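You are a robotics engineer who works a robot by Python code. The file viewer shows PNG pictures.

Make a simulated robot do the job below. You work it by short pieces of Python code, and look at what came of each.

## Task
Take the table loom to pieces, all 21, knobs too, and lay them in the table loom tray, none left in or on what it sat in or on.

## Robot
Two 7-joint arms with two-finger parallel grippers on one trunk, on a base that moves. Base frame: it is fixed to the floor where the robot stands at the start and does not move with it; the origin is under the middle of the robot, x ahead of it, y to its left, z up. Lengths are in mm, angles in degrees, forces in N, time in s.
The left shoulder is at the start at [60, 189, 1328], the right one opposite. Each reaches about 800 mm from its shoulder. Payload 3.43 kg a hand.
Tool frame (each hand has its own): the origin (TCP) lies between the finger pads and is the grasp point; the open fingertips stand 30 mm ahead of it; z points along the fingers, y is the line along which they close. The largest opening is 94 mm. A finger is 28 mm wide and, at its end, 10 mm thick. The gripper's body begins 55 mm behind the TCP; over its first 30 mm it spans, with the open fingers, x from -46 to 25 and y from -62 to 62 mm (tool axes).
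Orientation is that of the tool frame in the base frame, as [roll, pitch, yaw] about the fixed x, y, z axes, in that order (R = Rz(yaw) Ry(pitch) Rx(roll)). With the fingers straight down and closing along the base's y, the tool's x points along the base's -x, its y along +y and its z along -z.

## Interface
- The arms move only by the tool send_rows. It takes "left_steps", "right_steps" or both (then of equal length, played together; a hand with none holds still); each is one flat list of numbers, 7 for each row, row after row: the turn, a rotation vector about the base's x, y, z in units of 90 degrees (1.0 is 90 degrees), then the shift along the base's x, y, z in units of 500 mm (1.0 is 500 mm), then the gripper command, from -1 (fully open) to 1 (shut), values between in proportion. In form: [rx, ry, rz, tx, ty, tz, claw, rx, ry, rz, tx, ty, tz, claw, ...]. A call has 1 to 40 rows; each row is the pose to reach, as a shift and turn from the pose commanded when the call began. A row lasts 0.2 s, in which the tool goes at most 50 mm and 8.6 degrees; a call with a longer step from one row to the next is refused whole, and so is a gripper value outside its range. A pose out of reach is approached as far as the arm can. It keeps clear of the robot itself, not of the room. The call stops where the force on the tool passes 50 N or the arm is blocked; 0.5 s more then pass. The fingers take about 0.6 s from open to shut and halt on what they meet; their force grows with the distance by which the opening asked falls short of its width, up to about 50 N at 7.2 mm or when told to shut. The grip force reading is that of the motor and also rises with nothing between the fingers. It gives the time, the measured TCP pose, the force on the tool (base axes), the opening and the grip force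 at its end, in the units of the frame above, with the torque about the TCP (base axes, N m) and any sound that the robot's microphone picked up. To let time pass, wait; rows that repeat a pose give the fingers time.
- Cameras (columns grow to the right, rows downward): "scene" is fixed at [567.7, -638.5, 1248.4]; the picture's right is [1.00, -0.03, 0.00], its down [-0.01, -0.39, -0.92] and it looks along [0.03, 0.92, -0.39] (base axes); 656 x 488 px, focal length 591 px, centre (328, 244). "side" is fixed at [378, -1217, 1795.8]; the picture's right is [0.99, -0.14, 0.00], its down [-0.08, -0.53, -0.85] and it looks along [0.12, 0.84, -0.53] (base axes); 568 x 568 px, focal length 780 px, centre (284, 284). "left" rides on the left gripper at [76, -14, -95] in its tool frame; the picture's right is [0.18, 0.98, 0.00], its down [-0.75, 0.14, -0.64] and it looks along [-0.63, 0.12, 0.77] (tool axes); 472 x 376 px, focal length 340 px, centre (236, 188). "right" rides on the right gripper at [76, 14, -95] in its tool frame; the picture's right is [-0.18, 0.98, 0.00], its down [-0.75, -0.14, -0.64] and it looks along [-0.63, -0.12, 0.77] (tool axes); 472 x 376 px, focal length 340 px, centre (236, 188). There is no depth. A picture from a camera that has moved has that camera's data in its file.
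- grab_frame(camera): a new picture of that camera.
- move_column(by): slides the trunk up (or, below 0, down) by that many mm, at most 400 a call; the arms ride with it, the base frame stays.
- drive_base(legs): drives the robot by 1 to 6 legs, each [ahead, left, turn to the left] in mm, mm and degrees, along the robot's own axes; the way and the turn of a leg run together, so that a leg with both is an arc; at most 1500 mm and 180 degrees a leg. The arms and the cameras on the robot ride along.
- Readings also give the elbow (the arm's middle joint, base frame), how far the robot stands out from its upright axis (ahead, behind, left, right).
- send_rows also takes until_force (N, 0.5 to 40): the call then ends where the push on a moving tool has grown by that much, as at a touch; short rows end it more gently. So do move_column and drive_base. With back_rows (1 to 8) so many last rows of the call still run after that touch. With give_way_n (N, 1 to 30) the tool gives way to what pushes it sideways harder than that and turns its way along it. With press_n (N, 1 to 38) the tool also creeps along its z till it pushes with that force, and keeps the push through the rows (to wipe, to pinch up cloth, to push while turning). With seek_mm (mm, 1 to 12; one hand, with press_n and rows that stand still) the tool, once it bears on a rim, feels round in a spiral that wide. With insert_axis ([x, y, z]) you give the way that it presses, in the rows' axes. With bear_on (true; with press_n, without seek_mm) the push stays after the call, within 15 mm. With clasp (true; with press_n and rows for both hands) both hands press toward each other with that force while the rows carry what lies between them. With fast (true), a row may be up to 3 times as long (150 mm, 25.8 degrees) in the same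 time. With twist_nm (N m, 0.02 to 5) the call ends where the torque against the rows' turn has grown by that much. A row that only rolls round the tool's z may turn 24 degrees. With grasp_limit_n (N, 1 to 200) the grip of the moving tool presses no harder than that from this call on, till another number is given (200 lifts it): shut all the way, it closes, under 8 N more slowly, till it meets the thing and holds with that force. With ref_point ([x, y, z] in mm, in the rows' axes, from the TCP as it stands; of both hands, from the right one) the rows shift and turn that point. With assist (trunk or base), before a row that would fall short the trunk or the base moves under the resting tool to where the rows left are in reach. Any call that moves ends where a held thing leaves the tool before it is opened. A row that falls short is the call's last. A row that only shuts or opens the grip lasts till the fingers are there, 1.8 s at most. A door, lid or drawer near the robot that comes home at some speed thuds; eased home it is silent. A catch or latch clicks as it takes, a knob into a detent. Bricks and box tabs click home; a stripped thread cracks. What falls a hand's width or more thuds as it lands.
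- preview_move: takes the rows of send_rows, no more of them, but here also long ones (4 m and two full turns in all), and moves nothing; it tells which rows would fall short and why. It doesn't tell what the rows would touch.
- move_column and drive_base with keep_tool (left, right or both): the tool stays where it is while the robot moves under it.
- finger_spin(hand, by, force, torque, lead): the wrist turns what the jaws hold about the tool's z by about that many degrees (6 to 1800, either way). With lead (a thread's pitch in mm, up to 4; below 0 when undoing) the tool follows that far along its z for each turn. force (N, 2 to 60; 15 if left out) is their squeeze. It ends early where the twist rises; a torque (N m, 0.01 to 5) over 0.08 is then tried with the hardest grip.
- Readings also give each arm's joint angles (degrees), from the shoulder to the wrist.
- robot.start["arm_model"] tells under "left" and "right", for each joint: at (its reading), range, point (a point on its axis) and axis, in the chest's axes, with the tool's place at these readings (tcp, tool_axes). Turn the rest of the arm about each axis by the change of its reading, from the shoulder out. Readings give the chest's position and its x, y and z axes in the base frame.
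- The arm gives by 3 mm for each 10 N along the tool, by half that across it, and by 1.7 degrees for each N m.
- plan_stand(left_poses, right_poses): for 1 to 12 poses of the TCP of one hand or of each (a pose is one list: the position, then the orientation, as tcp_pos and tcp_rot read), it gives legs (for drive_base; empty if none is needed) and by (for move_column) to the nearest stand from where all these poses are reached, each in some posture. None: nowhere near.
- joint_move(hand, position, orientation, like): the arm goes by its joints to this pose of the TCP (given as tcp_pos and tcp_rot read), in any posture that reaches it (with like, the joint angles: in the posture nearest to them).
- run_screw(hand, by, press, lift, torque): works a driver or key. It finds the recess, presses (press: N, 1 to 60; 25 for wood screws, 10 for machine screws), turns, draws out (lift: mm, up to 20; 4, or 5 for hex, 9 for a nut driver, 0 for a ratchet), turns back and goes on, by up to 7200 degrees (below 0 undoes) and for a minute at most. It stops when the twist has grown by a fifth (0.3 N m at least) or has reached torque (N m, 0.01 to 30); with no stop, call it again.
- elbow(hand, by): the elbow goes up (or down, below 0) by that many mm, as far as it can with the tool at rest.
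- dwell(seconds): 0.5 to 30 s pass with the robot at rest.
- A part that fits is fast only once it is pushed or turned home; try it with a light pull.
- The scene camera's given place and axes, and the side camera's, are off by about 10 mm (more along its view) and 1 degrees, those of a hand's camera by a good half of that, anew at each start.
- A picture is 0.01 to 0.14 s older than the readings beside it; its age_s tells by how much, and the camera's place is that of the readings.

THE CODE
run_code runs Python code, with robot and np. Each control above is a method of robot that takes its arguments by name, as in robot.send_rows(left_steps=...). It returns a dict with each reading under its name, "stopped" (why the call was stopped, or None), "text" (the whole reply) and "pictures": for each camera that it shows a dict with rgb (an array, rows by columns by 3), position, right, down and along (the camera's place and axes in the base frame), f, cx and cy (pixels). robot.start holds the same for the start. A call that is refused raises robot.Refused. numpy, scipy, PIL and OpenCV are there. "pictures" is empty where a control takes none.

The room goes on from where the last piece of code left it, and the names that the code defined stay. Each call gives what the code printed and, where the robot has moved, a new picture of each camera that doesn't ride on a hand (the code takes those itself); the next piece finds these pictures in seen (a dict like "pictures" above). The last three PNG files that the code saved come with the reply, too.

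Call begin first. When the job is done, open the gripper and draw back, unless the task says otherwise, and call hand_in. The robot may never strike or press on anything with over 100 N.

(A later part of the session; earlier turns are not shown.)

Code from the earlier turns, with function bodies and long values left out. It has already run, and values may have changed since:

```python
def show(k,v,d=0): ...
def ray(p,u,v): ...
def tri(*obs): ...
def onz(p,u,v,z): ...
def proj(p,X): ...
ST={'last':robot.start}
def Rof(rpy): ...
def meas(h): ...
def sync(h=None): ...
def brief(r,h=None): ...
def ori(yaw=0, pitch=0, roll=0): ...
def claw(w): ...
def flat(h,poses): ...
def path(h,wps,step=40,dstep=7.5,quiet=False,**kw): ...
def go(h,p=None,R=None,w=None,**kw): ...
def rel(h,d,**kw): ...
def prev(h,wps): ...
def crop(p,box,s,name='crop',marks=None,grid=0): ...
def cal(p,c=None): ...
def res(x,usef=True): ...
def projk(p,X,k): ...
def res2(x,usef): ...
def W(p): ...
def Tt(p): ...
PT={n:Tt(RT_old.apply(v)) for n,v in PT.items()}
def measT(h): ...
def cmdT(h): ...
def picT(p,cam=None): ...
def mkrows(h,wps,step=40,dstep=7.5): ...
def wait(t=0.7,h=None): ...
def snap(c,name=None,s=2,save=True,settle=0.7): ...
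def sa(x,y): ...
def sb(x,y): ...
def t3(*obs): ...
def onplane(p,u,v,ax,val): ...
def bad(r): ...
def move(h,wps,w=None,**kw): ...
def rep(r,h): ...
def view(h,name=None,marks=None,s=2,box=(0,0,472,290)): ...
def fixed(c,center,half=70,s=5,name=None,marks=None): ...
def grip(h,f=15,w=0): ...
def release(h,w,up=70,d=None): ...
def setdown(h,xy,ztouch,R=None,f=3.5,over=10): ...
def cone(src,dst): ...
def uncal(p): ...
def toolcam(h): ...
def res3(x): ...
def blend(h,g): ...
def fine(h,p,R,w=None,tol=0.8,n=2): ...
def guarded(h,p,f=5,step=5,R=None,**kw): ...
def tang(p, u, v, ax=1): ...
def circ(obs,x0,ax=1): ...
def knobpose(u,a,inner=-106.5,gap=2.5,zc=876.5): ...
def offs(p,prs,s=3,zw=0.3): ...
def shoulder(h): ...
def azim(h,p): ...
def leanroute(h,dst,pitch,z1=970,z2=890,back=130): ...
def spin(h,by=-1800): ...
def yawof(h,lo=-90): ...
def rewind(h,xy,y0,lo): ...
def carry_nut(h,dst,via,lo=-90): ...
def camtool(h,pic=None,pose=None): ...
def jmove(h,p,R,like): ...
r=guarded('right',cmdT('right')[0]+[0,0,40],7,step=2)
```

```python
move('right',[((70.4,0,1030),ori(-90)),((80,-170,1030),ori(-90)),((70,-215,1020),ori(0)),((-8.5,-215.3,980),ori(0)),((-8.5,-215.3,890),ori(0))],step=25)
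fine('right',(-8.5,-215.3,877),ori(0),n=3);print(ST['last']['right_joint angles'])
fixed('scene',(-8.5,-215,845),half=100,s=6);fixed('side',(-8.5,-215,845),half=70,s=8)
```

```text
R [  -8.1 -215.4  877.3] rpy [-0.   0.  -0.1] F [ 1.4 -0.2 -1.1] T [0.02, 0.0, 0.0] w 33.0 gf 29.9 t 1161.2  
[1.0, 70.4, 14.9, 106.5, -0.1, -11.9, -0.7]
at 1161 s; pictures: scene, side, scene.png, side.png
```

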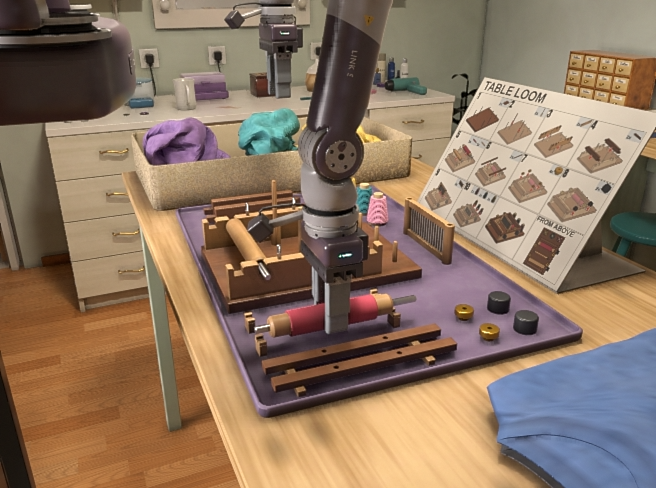

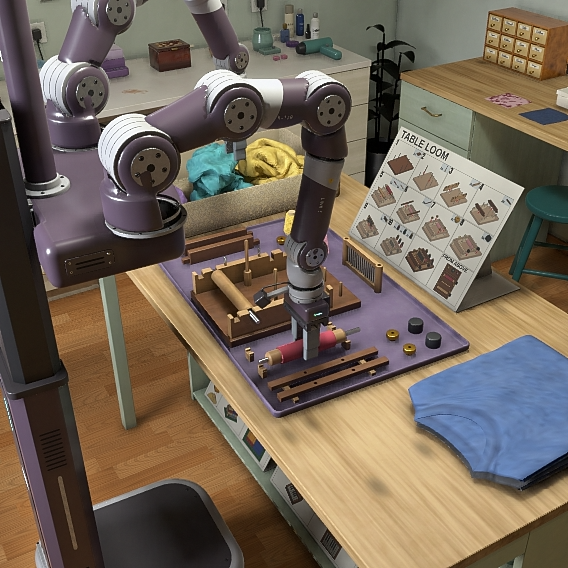

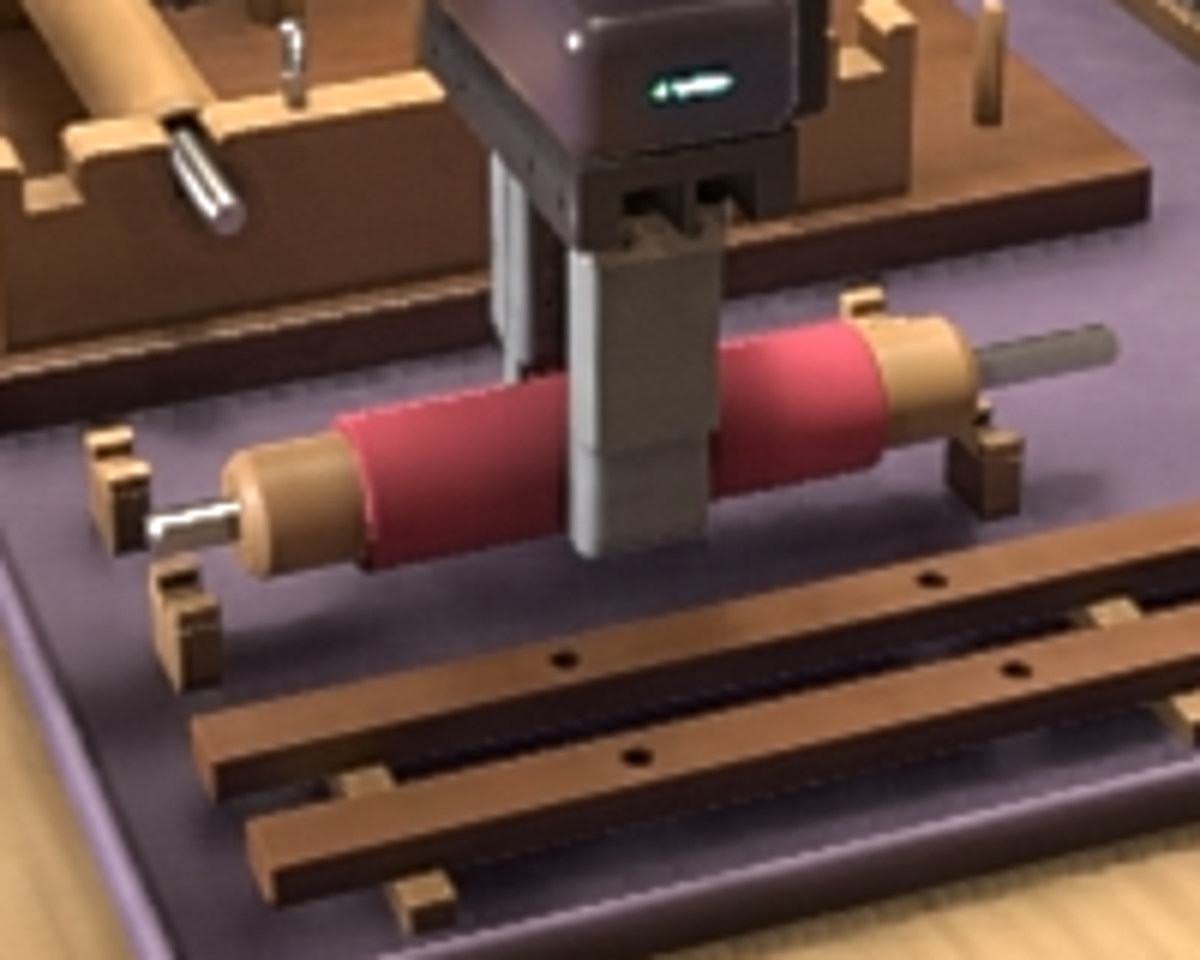

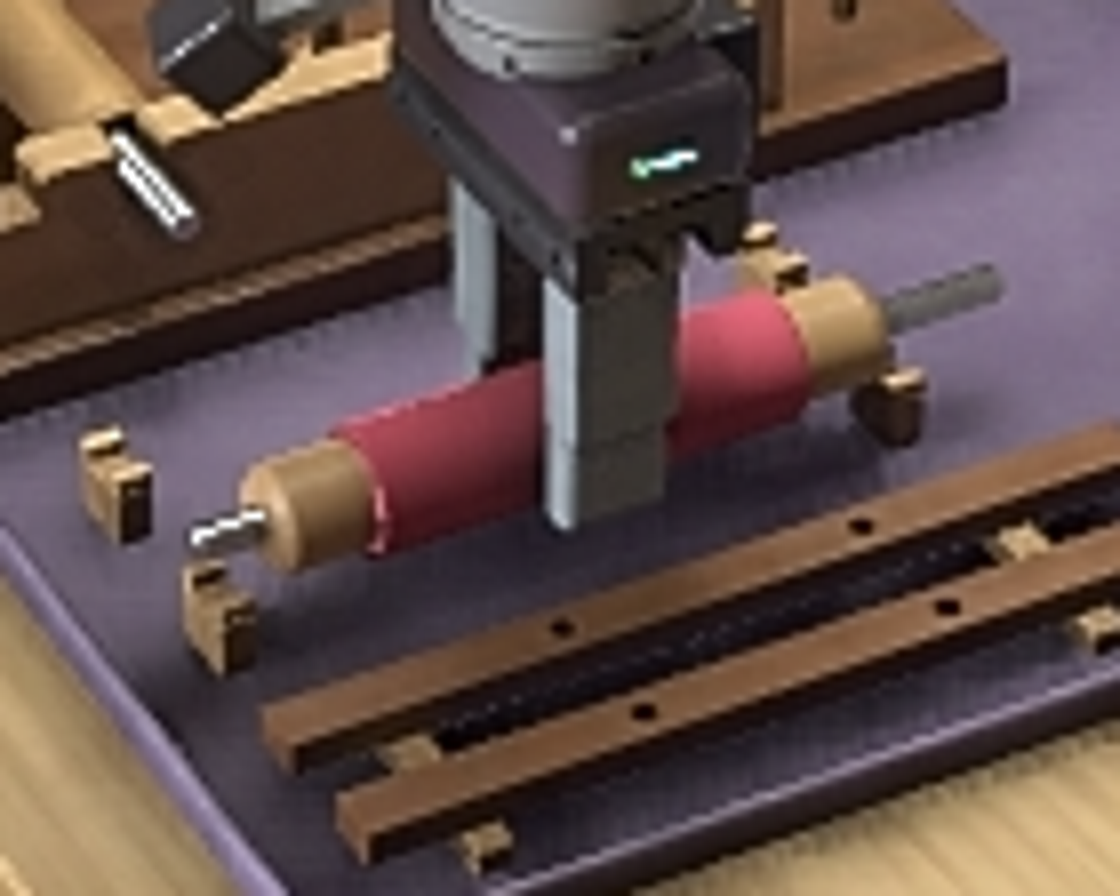

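```python
r=guarded('right',(-9,-215.3,853),3.5,step=1.5)
wait(0.5,'right')
fixed('scene',(-8.5,-215,845),half=100,s=6);fixed('side',(-8.5,-215,845),half=70,s=8)
```

```text
R [  -9.  -215.9  863.8] rpy [ 0.1  0.2 -0.1] F [ 0.3 -0.3 -0.5] T [0.0, 0.04, -0.02] w 33.0 gf 29.8 t 1164.1 STOP:stopped in row 12 (right hand): the force on the tool changed by as much as was asked 
R [  -9.1 -215.3  863.9] rpy [ 0.1 -0.1 -0. ] F [-0.1  0.8 -1.5] T [0.02, 0.05, 0.08] w 33.0 gf 30.1 t 1164.6
at 1165 s; pictures: scene, side, scene.png, side.png
```

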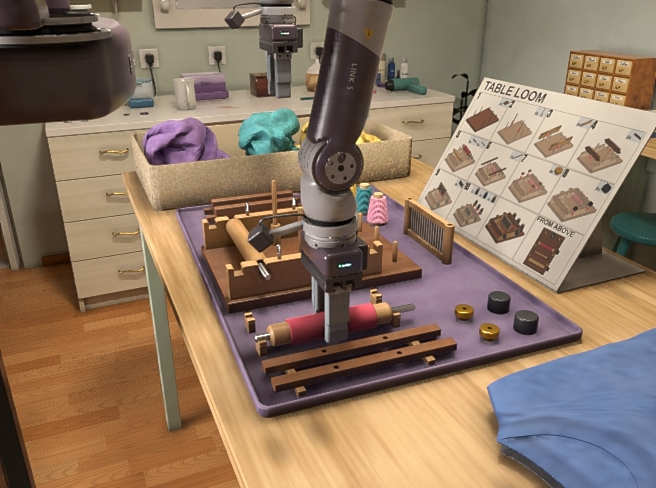

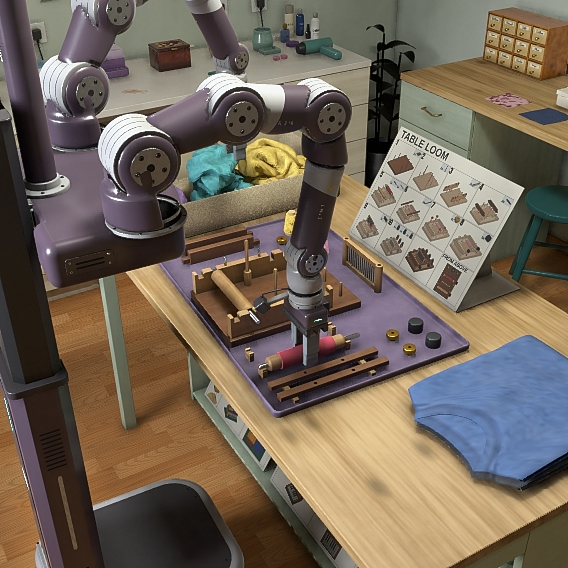

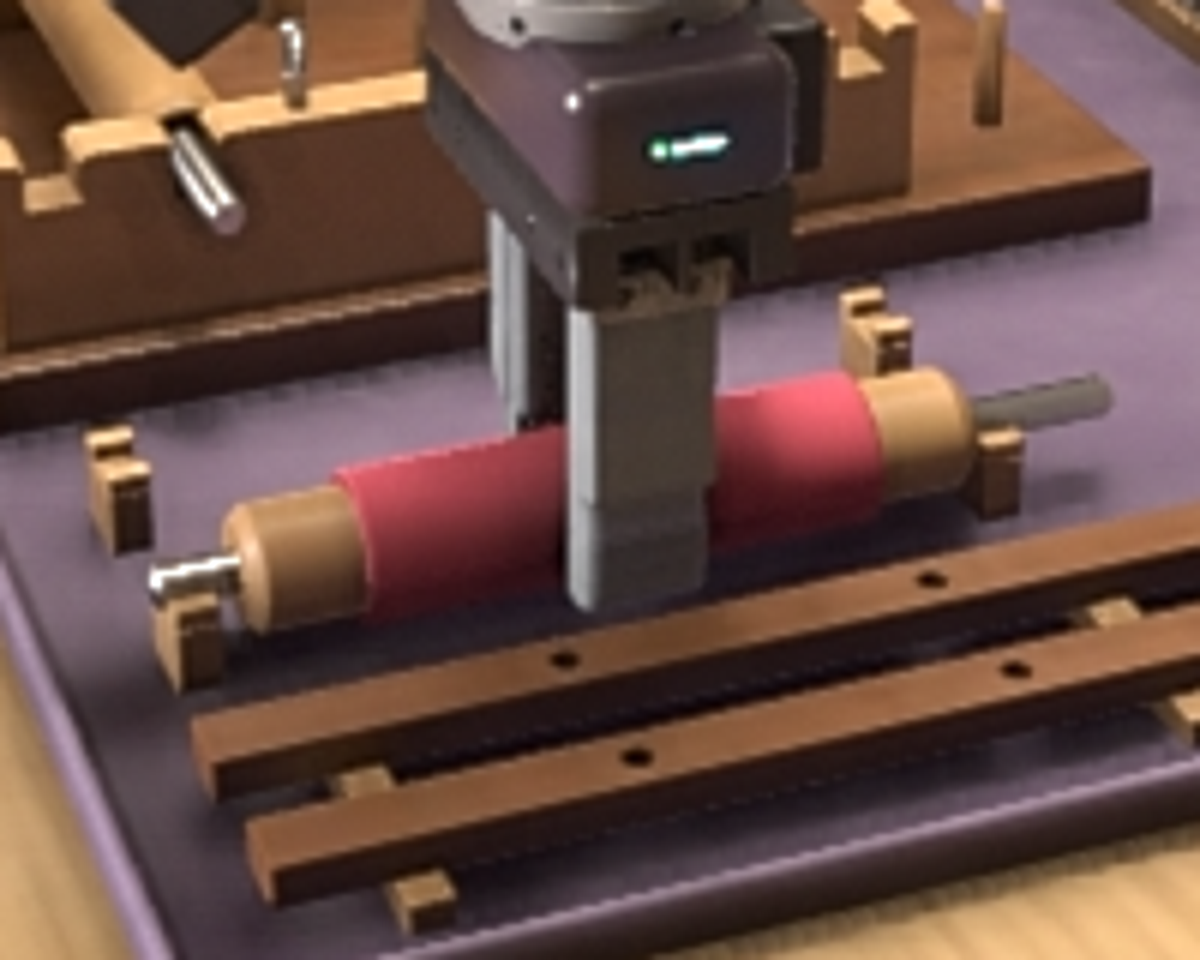

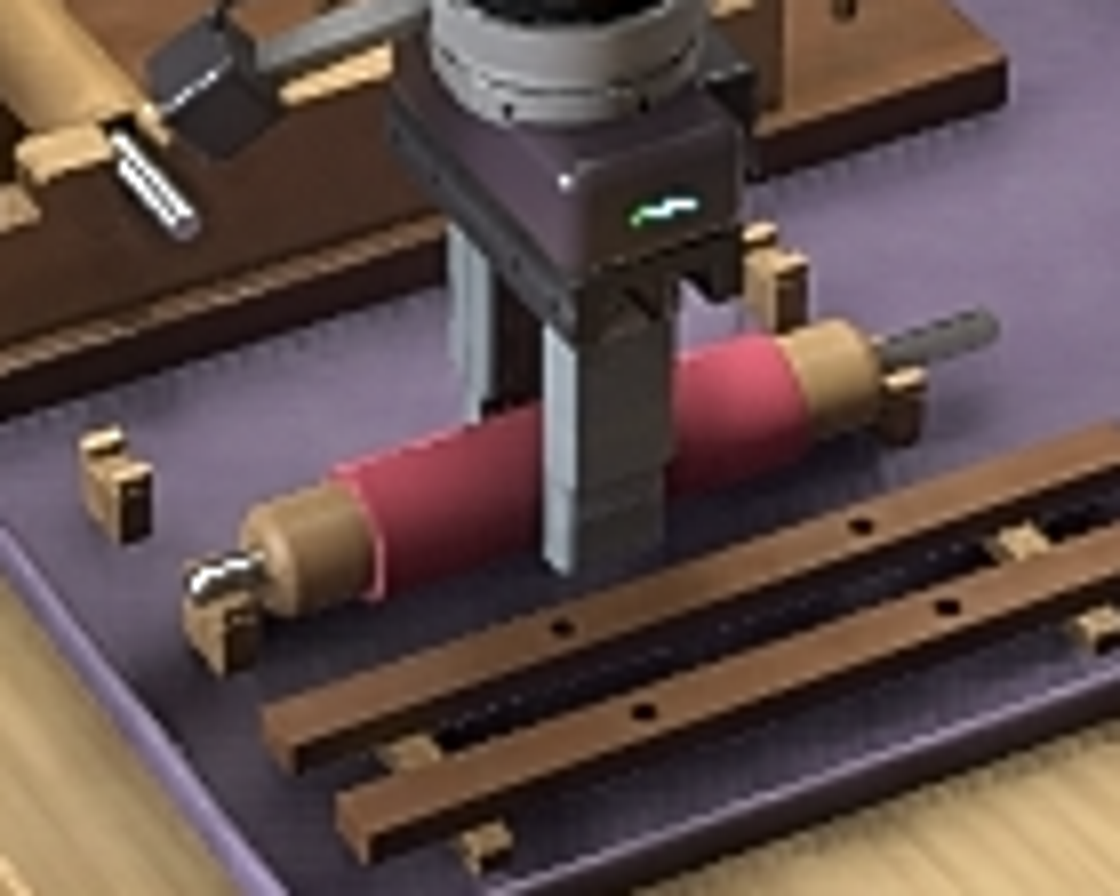

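```python
release('right',44,up=90)
view('right','a')
move('right',[((60,-200,1030),ori(0),42),((60,-150,1040),ori(-90),42),((-70,-100,1040),ori(-90),42),((-70,0,1020),ori(-90),42)],step=30)
fine('right',(-69.5,0,965),ori(-90),n=2);print(ST['last']['right_joint angles'])
view('right',marks=[(-70,v,893) for v in(-60,-30,0,30,60)]+[(-70,-125,880),(-70,-85,893)],s=2)
fixed('scene',(-8.5,-215,845),half=100,s=5)
```

```text
R [  -8.9 -215.2  864.6] rpy [ 0.1  0.  -0. ] F [-0.6 -0.8 -0.1] T [0.03, -0.01, -0.02] w 44.2 gf 0.0 t 1165.7  
R [  -8.4 -214.2  954.2] rpy [ 0.1 -0.1 -0. ] F [-0.2 -0.   0.6] T [-0.01, 0.03, -0.02] w 44.2 gf 0.1 t 1168.6  
R [-69.8  -0.3 964.5] rpy [ -0.1   0.  -90.1] F [0.3 0.2 0.2] T [0.02, -0.02, 0.02] w 41.7 gf 0.0 t 1178.0  
[-42.4, 43.3, 28.3, 107.1, 1.6, 1.1, 131.0]
at 1178 s; pictures: scene, side, a.png, right.png, scene.png
```

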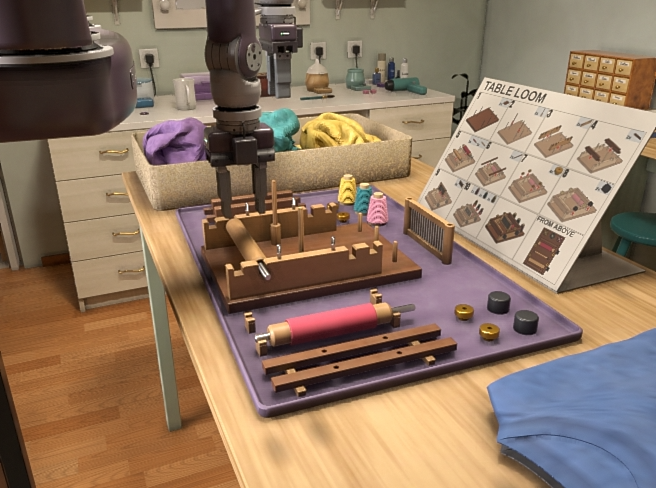

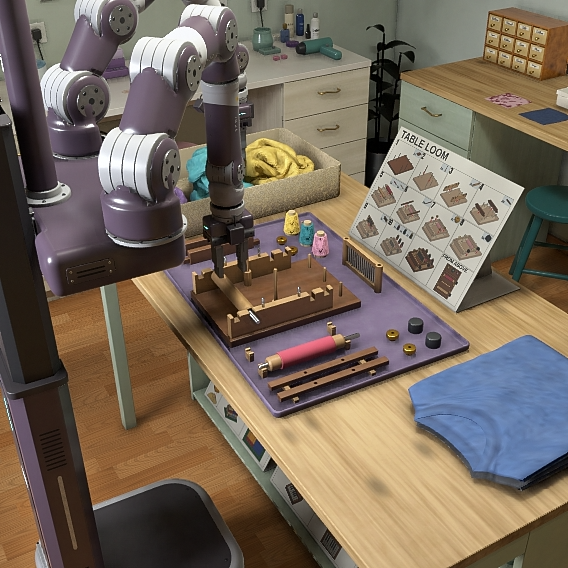

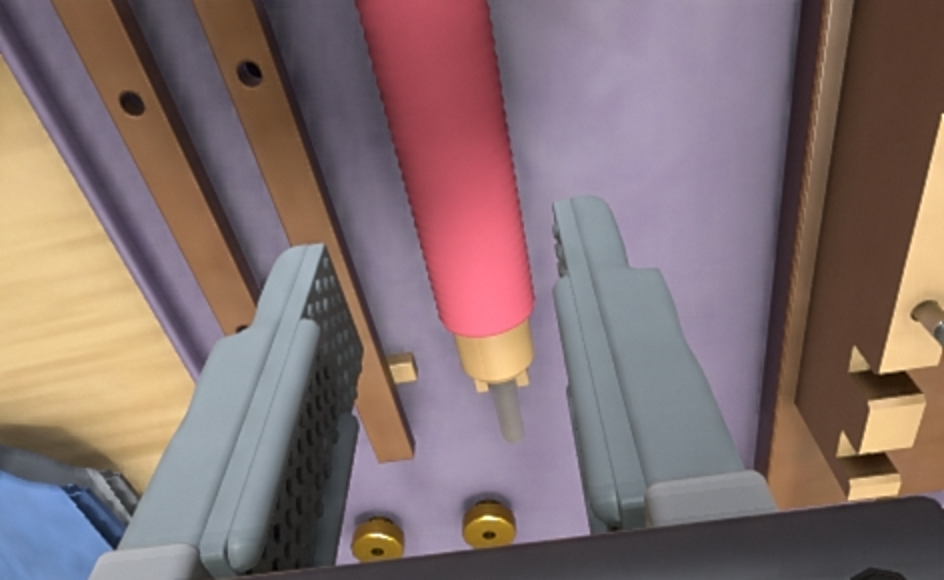

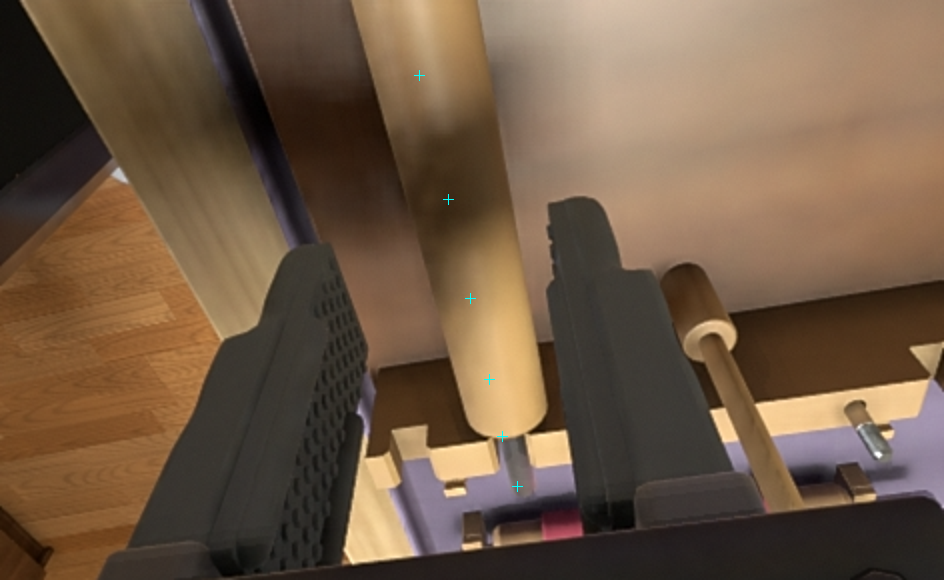

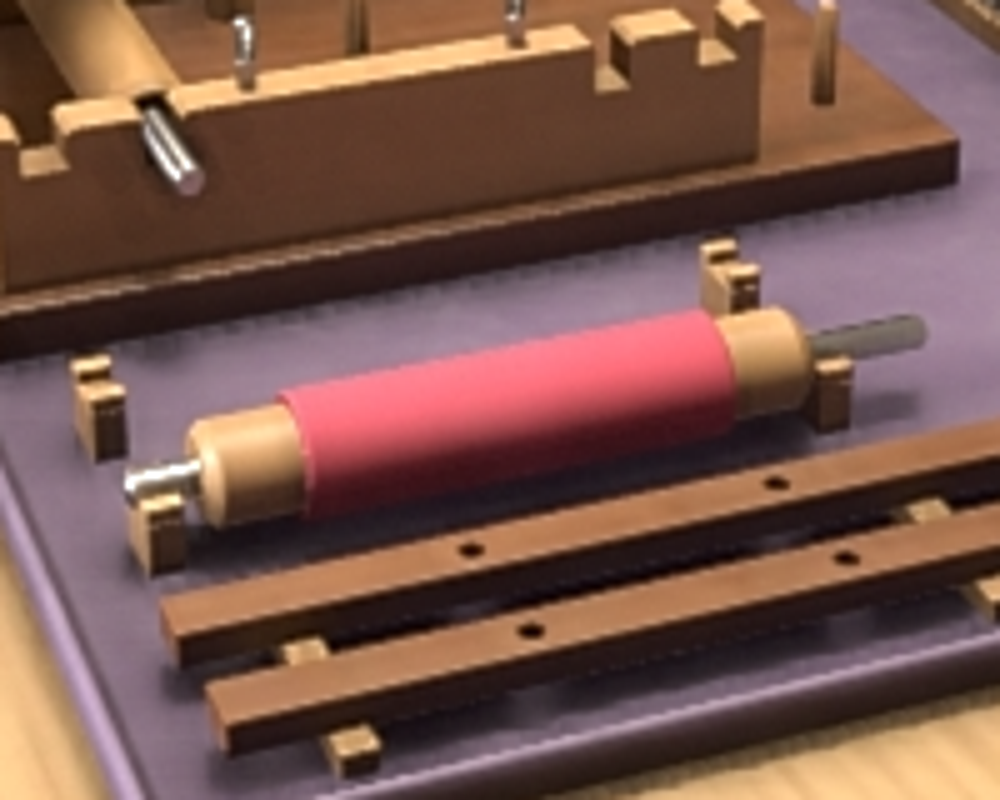

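```python
r=guarded('right',(-69.5,0,925),4,step=4);assert not bad(r)
fine('right',(-69.5,0,920),ori(-90),n=2)
r=guarded('right',(-69.5,0,904),4,step=3);assert not bad(r)
w=grip('right',30);assert 24<w<31
r=guarded('right',cmdT('right')[0]+[0,0,40],7,step=2);assert not bad(r) and r['right_gripper_width']>24
move('right',[((-69.5,0,1030),ori(-90)),((-40,-170,1030),ori(-90)),((70,-190,1030),ori(-90)),((70,-190,1020),ori(0)),((-8.8,-160,990),ori(0)),((-8.8,-157.6,895),ori(0))],step=25)
fine('right',(-8.8,-157.6,880),ori(0),n=3);print(ST['last']['right_joint angles'])
fixed('scene',(-8.5,-160,865),half=100,s=6)
```

```text
R [-70.1  -0.5 924.8] rpy [ -0.1  -0.1 -90.1] F [ 0.5  0.6 -0.2] T [-0.02, 0.01, 0.02] w 41.7 gf 0.1 t 1181.6  
R [-70.   -0.1 920.8] rpy [ -0.1  -0.1 -90.2] F [-0.5 -0.7 -0.3] T [0.02, 0.02, 0.01] w 41.7 gf 0.1 t 1184.1  
R [-69.2  -0.7 902.4] rpy [  0.    0.  -89.6] F [ 0.2 -0.2  0.3] T [0.01, 0.03, 0.04] w 41.7 gf 0.1 t 1185.7  
R [-69.6  -0.6 902.8] rpy [  0.3   0.  -89.7] F [-1.1  0.6  1.9] T [0.04, 0.03, 0.02] w 26.7 gf 29.0 t 1187.2  
R [-69.2  -0.8 943.5] rpy [  0.3  -0.1 -89.7] F [-0.9  0.6 -1. ] T [0.0, 0.0, 0.0] w 26.7 gf 29.0 t 1191.6  
R [  -8.2 -158.   879.3] rpy [ 0.3 -0.1 -0.2] F [-0.5 -0.5 -0.6] T [-0.01, 0.01, -0.04] w 26.7 gf 29.4 t 1203.0  
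[-10.1, 56.3, 33.9, 96.5, -1.9, -7.0, 12.3]
at 1203 s; pictures: scene, side, scene.png
```

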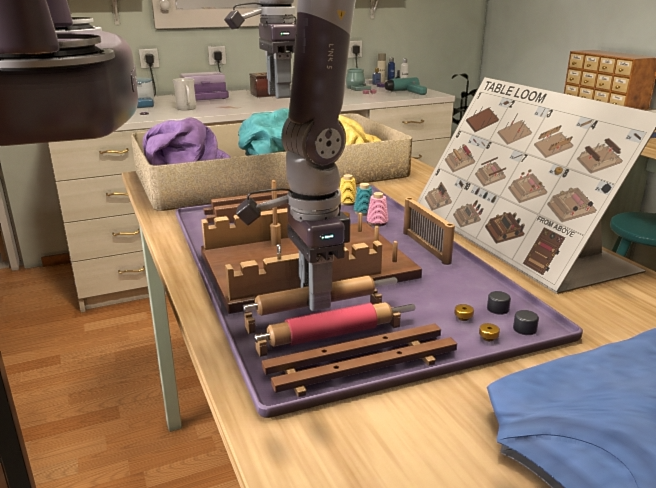

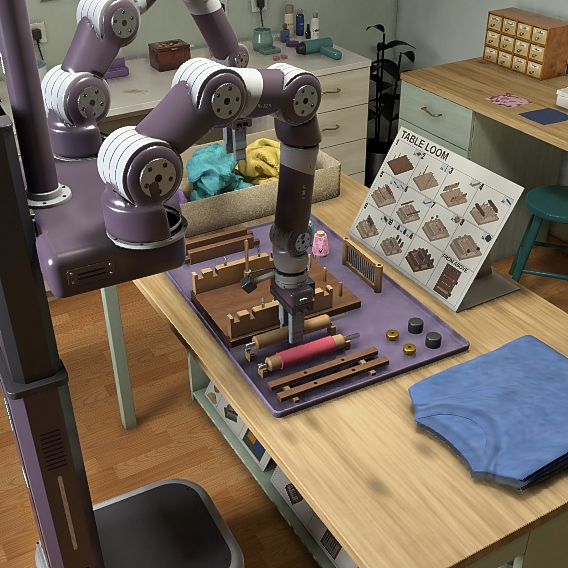

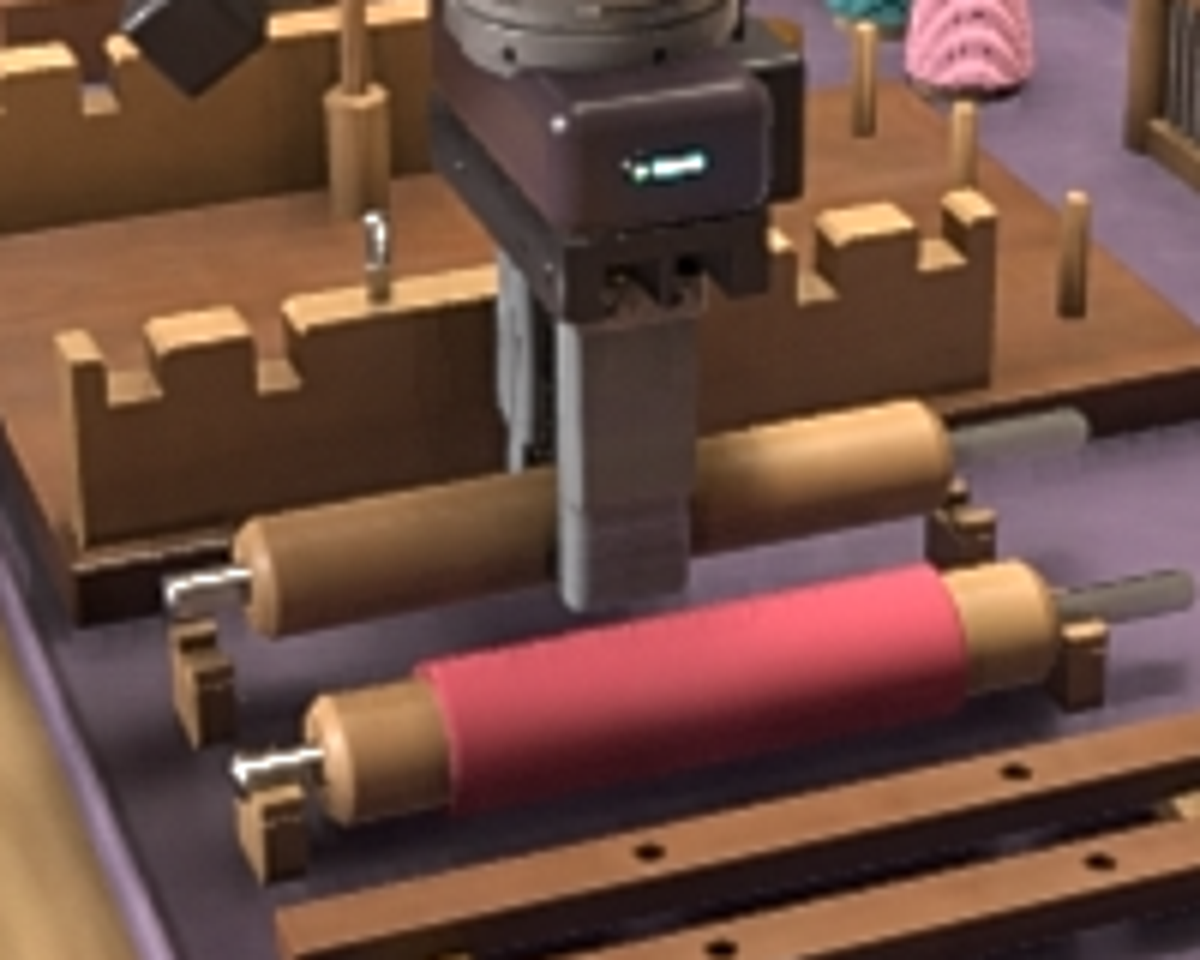

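```python
r=guarded('right',(-9,-157.6,856),3.5,step=1.5)
wait(0.5,'right')
fixed('scene',(-8.5,-160,865),half=100,s=5,name='a')
if r['stopped'] and measT('right')[0][2]<867.5:
    release('right',37,up=100)
    view('right')
    move('right',[((50,-250,1050),ori(0),40),((80,-340,1130),ori(0),40)])
    fixed('scene',(-8.5,-160,865),half=100,s=5)
```

```text
R [  -9.9 -157.7  865.2] rpy [ 0.3  0.  -0.2] F [-0.4 -0.1 -0.6] T [0.0, 0.07, 0.0] w 26.7 gf 29.6 t 1205.8 STOP:stopped in row 12 (right hand): the force on the tool changed by as much as was asked 
R [  -9.9 -157.7  865.2] rpy [ 0.3  0.  -0.2] F [-0.1  0.8 -1.2] T [-0.01, 0.03, 0.01] w 26.7 gf 29.7 t 1206.3  
R [ -10.2 -157.8  865.7] rpy [ 0.1  0.  -0.2] F [-0.3 -0.3 -0.8] T [-0.01, -0.02, 0.01] w 36.9 gf 0.0 t 1207.5  
R [ -11.  -157.5  966.6] rpy [ 0.1 -0.1 -0.2] F [ 0.1 -0.3  0.2] T [0.02, -0.01, 0.01] w 36.9 gf 0.1 t 1210.6
at 1215 s; pictures: scene, side, a.png, right.png, scene.png
```

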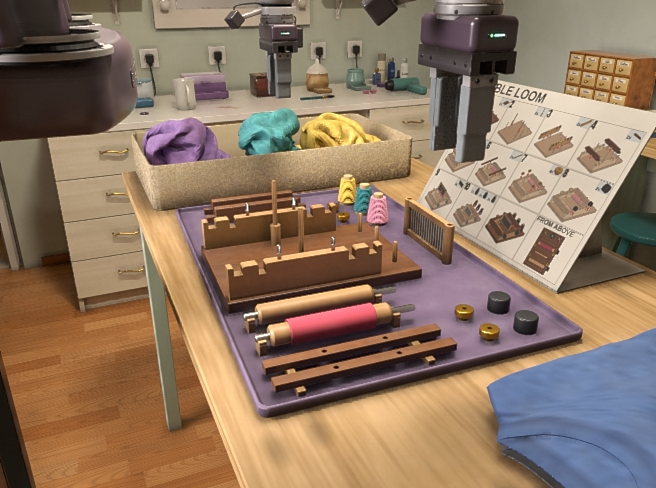

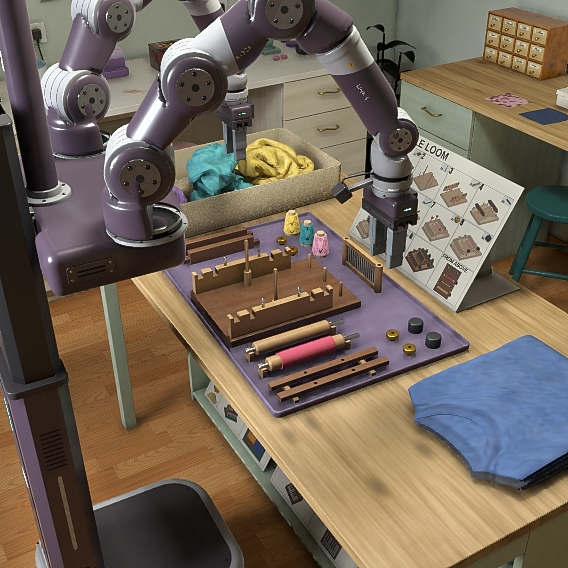

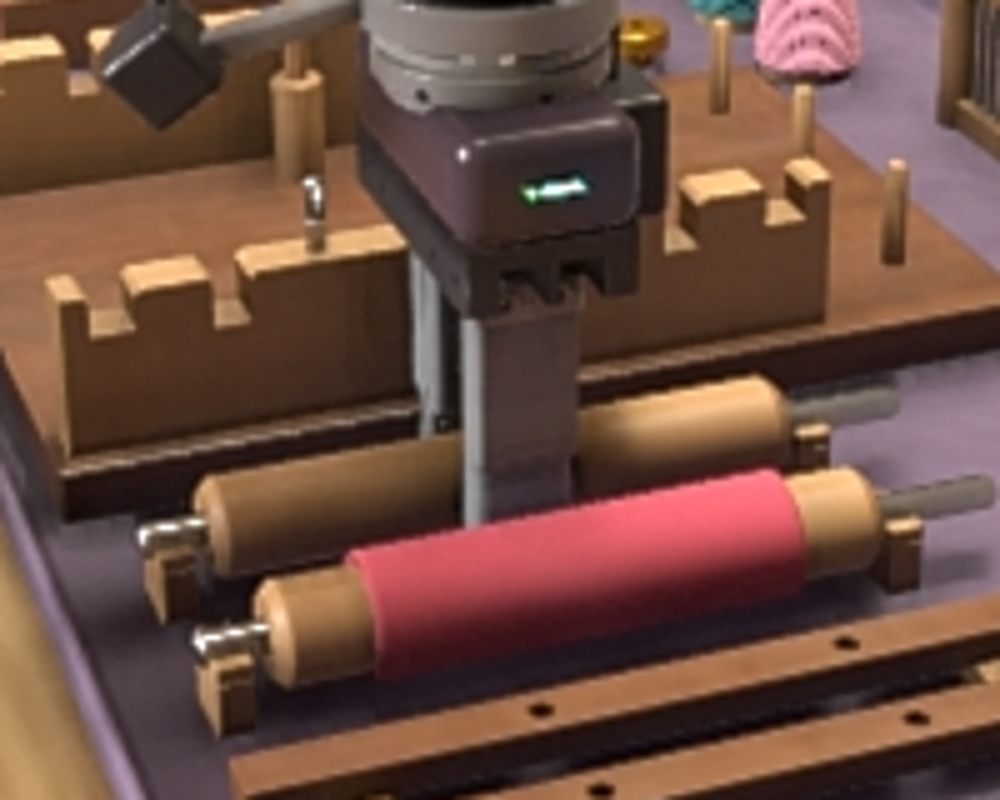

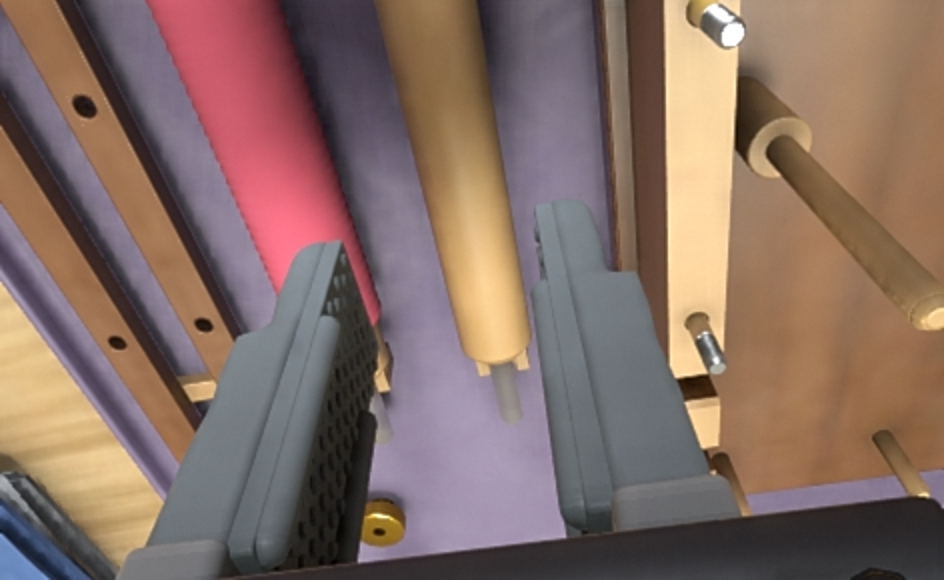

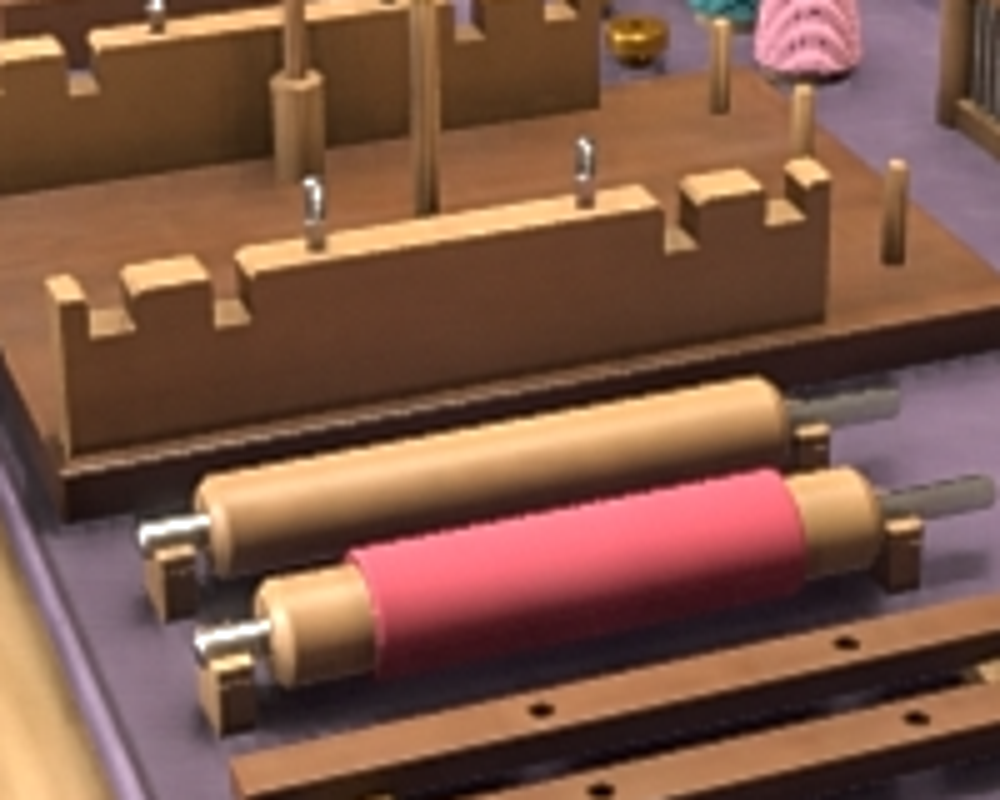

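```python
move('left',[((60,150,1040),ori(0),24),((24,95,1010),ori(0),24)],step=30)
fine('left',(24,95,985),ori(0),n=2);print(ST['last']['left_joint angles'])
view('left',marks=[(u,v,892) for u in(-20,0,20,60,90,120) for v in(88,102)],s=3)
```

```text
L [ 24.6  95.4 985.7] rpy [0.2 0.3 0.2] F [-0.8 -1.2  0.5] T [-0.01, 0.01, -0.01] w 24.0 gf 0.0 t 1220.2  
[-12.6, 38.0, 32.6, 101.2, -1.2, 8.3, 13.8]
at 1221 s; pictures: scene, side, left.png
```

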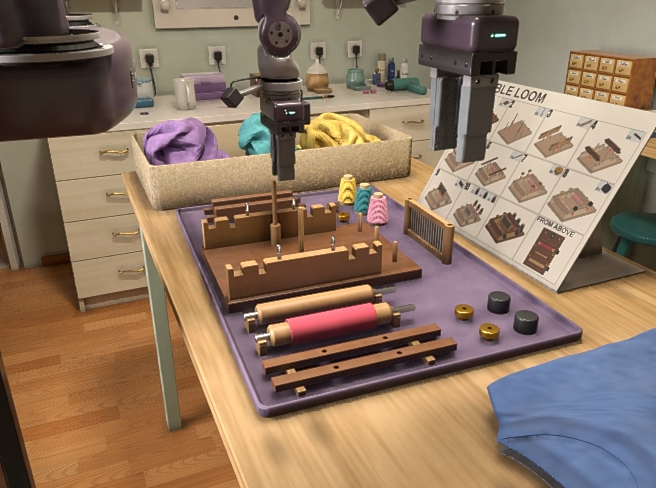

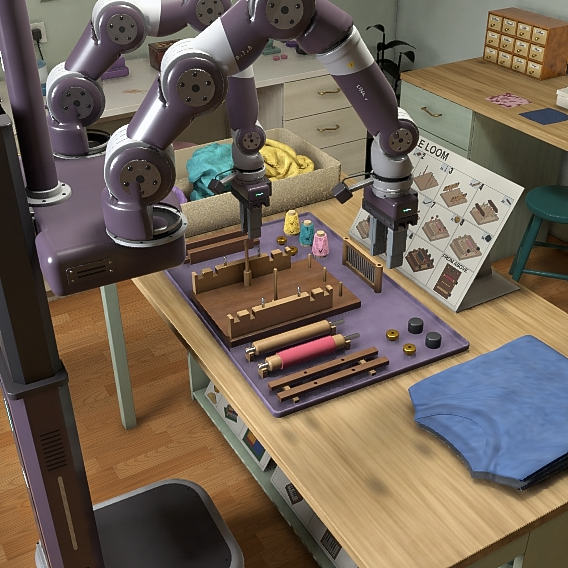

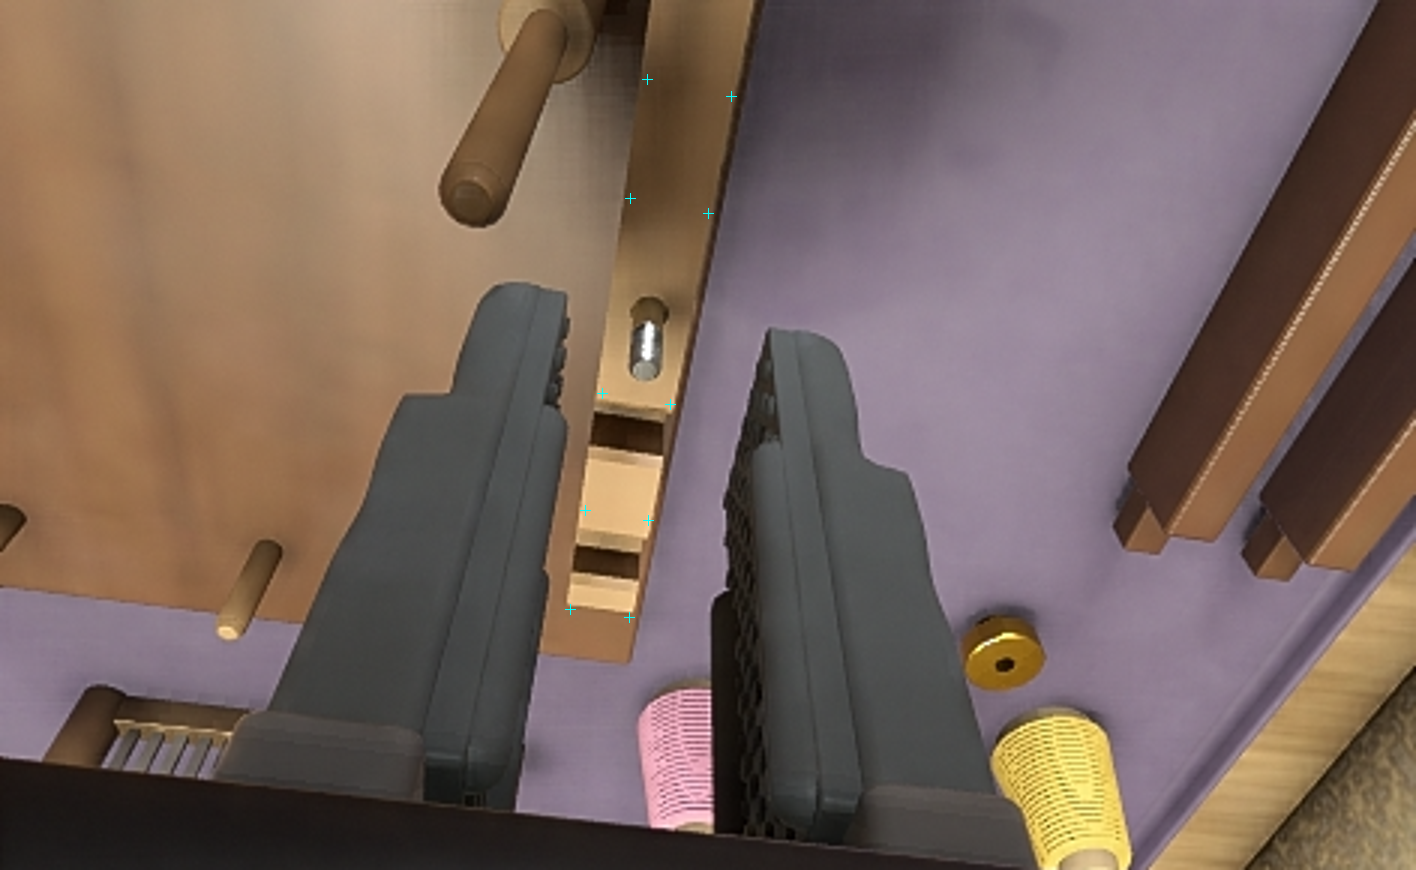

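```python
r=guarded('left',(24,94.8,935),4,step=4);assert not bad(r)
fine('left',(24,94.8,930),ori(0),n=2)
r=guarded('left',(24,94.8,913),4,step=3);assert not bad(r)
w=grip('left',40);assert 12<w<17
r=guarded('left',cmdT('left')[0]+[0,0,30],7,step=2)
wait(0.5,'left')
fixed('scene',(0,95,890),half=100,s=5)
```

```text
L [ 26.2  93.6 934.9] rpy [0.2 0.4 0.2] F [-0.3 -0.5  0.2] T [-0.01, 0.03, 0.0] w 24.0 gf 0.0 t 1223.7  
L [ 22.5  95.2 930.8] rpy [-0.4  0.1 -0.3] F [0.2 0.2 0.5] T [0.0, -0.02, -0.01] w 24.0 gf 0.1 t 1225.9  
L [ 23.1  94.8 914.1] rpy [-0.4  0.1 -0.3] F [ 1.1 -0.6  0.4] T [0.0, 0.0, -0.02] w 24.0 gf 0.0 t 1227.5  
L [ 23.1  94.6 914.3] rpy [-0.2 -0.1 -0.3] F [-0.5 -0.9 -1.4] T [-0.01, -0.02, 0.01] w 15.1 gf 32.4 t 1229.1  
L [ 23.5  95.7 943.6] rpy [-0.1 -0.1 -0.5] F [-0.1  1.3 -0.7] T [-0.02, -0.05, 0.02] w 15.1 gf 32.5 t 1232.4  
L [ 23.8  95.7 943.5] rpy [-0.1 -0.  -0.5] F [ 0.5 -1.2 -1.5] T [-0.01, 0.0, -0.01] w 15.1 gf 32.4 t 1232.9
at 1233 s; pictures: scene, side, scene.png
```

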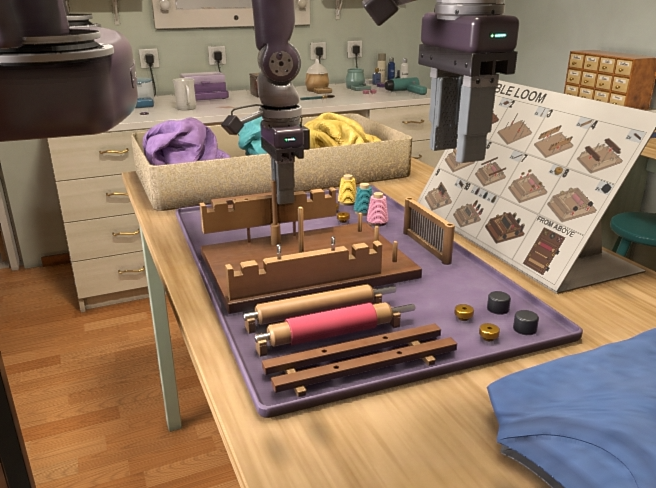

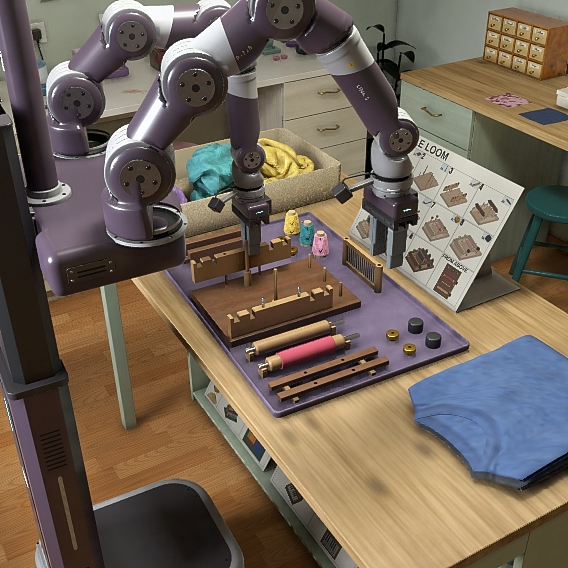

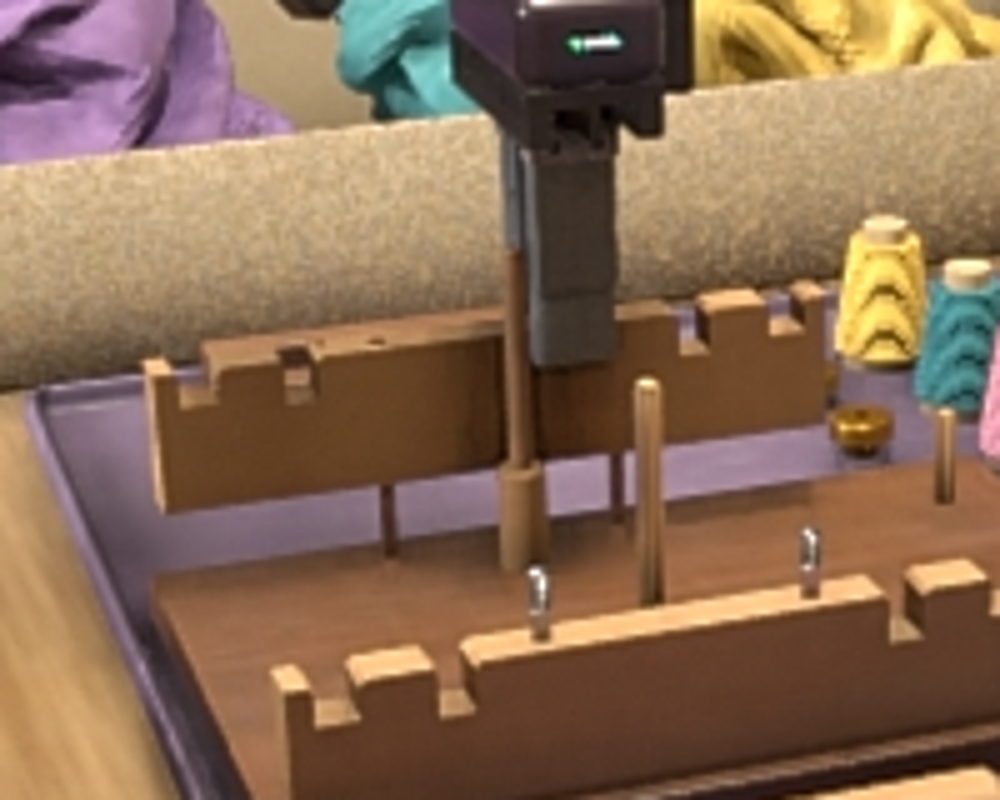

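```python
r=guarded('left',cmdT('left')[0]+[0,0,62],7,step=3);assert not bad(r) and r['left_gripper_width']>12
fixed('scene',(0,95,920),half=100,s=4,name='a')
move('left',[((24,130,1010),ori(0)),((30,205,990),ori(0))],step=20)
setdown('left',(30,205),893.5,ori(0))
wait(0.5,'left')
fixed('side',(0,200,850),half=70,s=6)
```

```text
L [  25.1   93.9 1006.7] rpy [-0.1 -0.  -0.5] F [ 0.4 -1.  -1.7] T [-0.01, -0.01, -0.01] w 15.1 gf 32.5 t 1237.6  
L [ 29.7 204.8 903.2] rpy [-0.2 -0.1 -0. ] F [-1.  -0.3 -1.6] T [0.0, -0.02, 0.0] w 15.1 gf 32.3 t 1241.9  
L [ 30.6 204.6 894.5] rpy [-0.3  0.  -0. ] F [ 0.7 -0.7  0. ] T [-0.02, -0.11, -0.02] w 15.1 gf 31.8 t 1243.6 STOP:stopped in row 6 (left hand): the force on the tool changed by as much as was asked 
L [ 30.5 204.6 894.5] rpy [-0.3  0.  -0. ] F [ 0.6  0.1 -0.3] T [0.01, 0.02, -0.05] w 15.1 gf 32.6 t 1244.1
at 1244 s; pictures: scene, side, a.png, side.png
```

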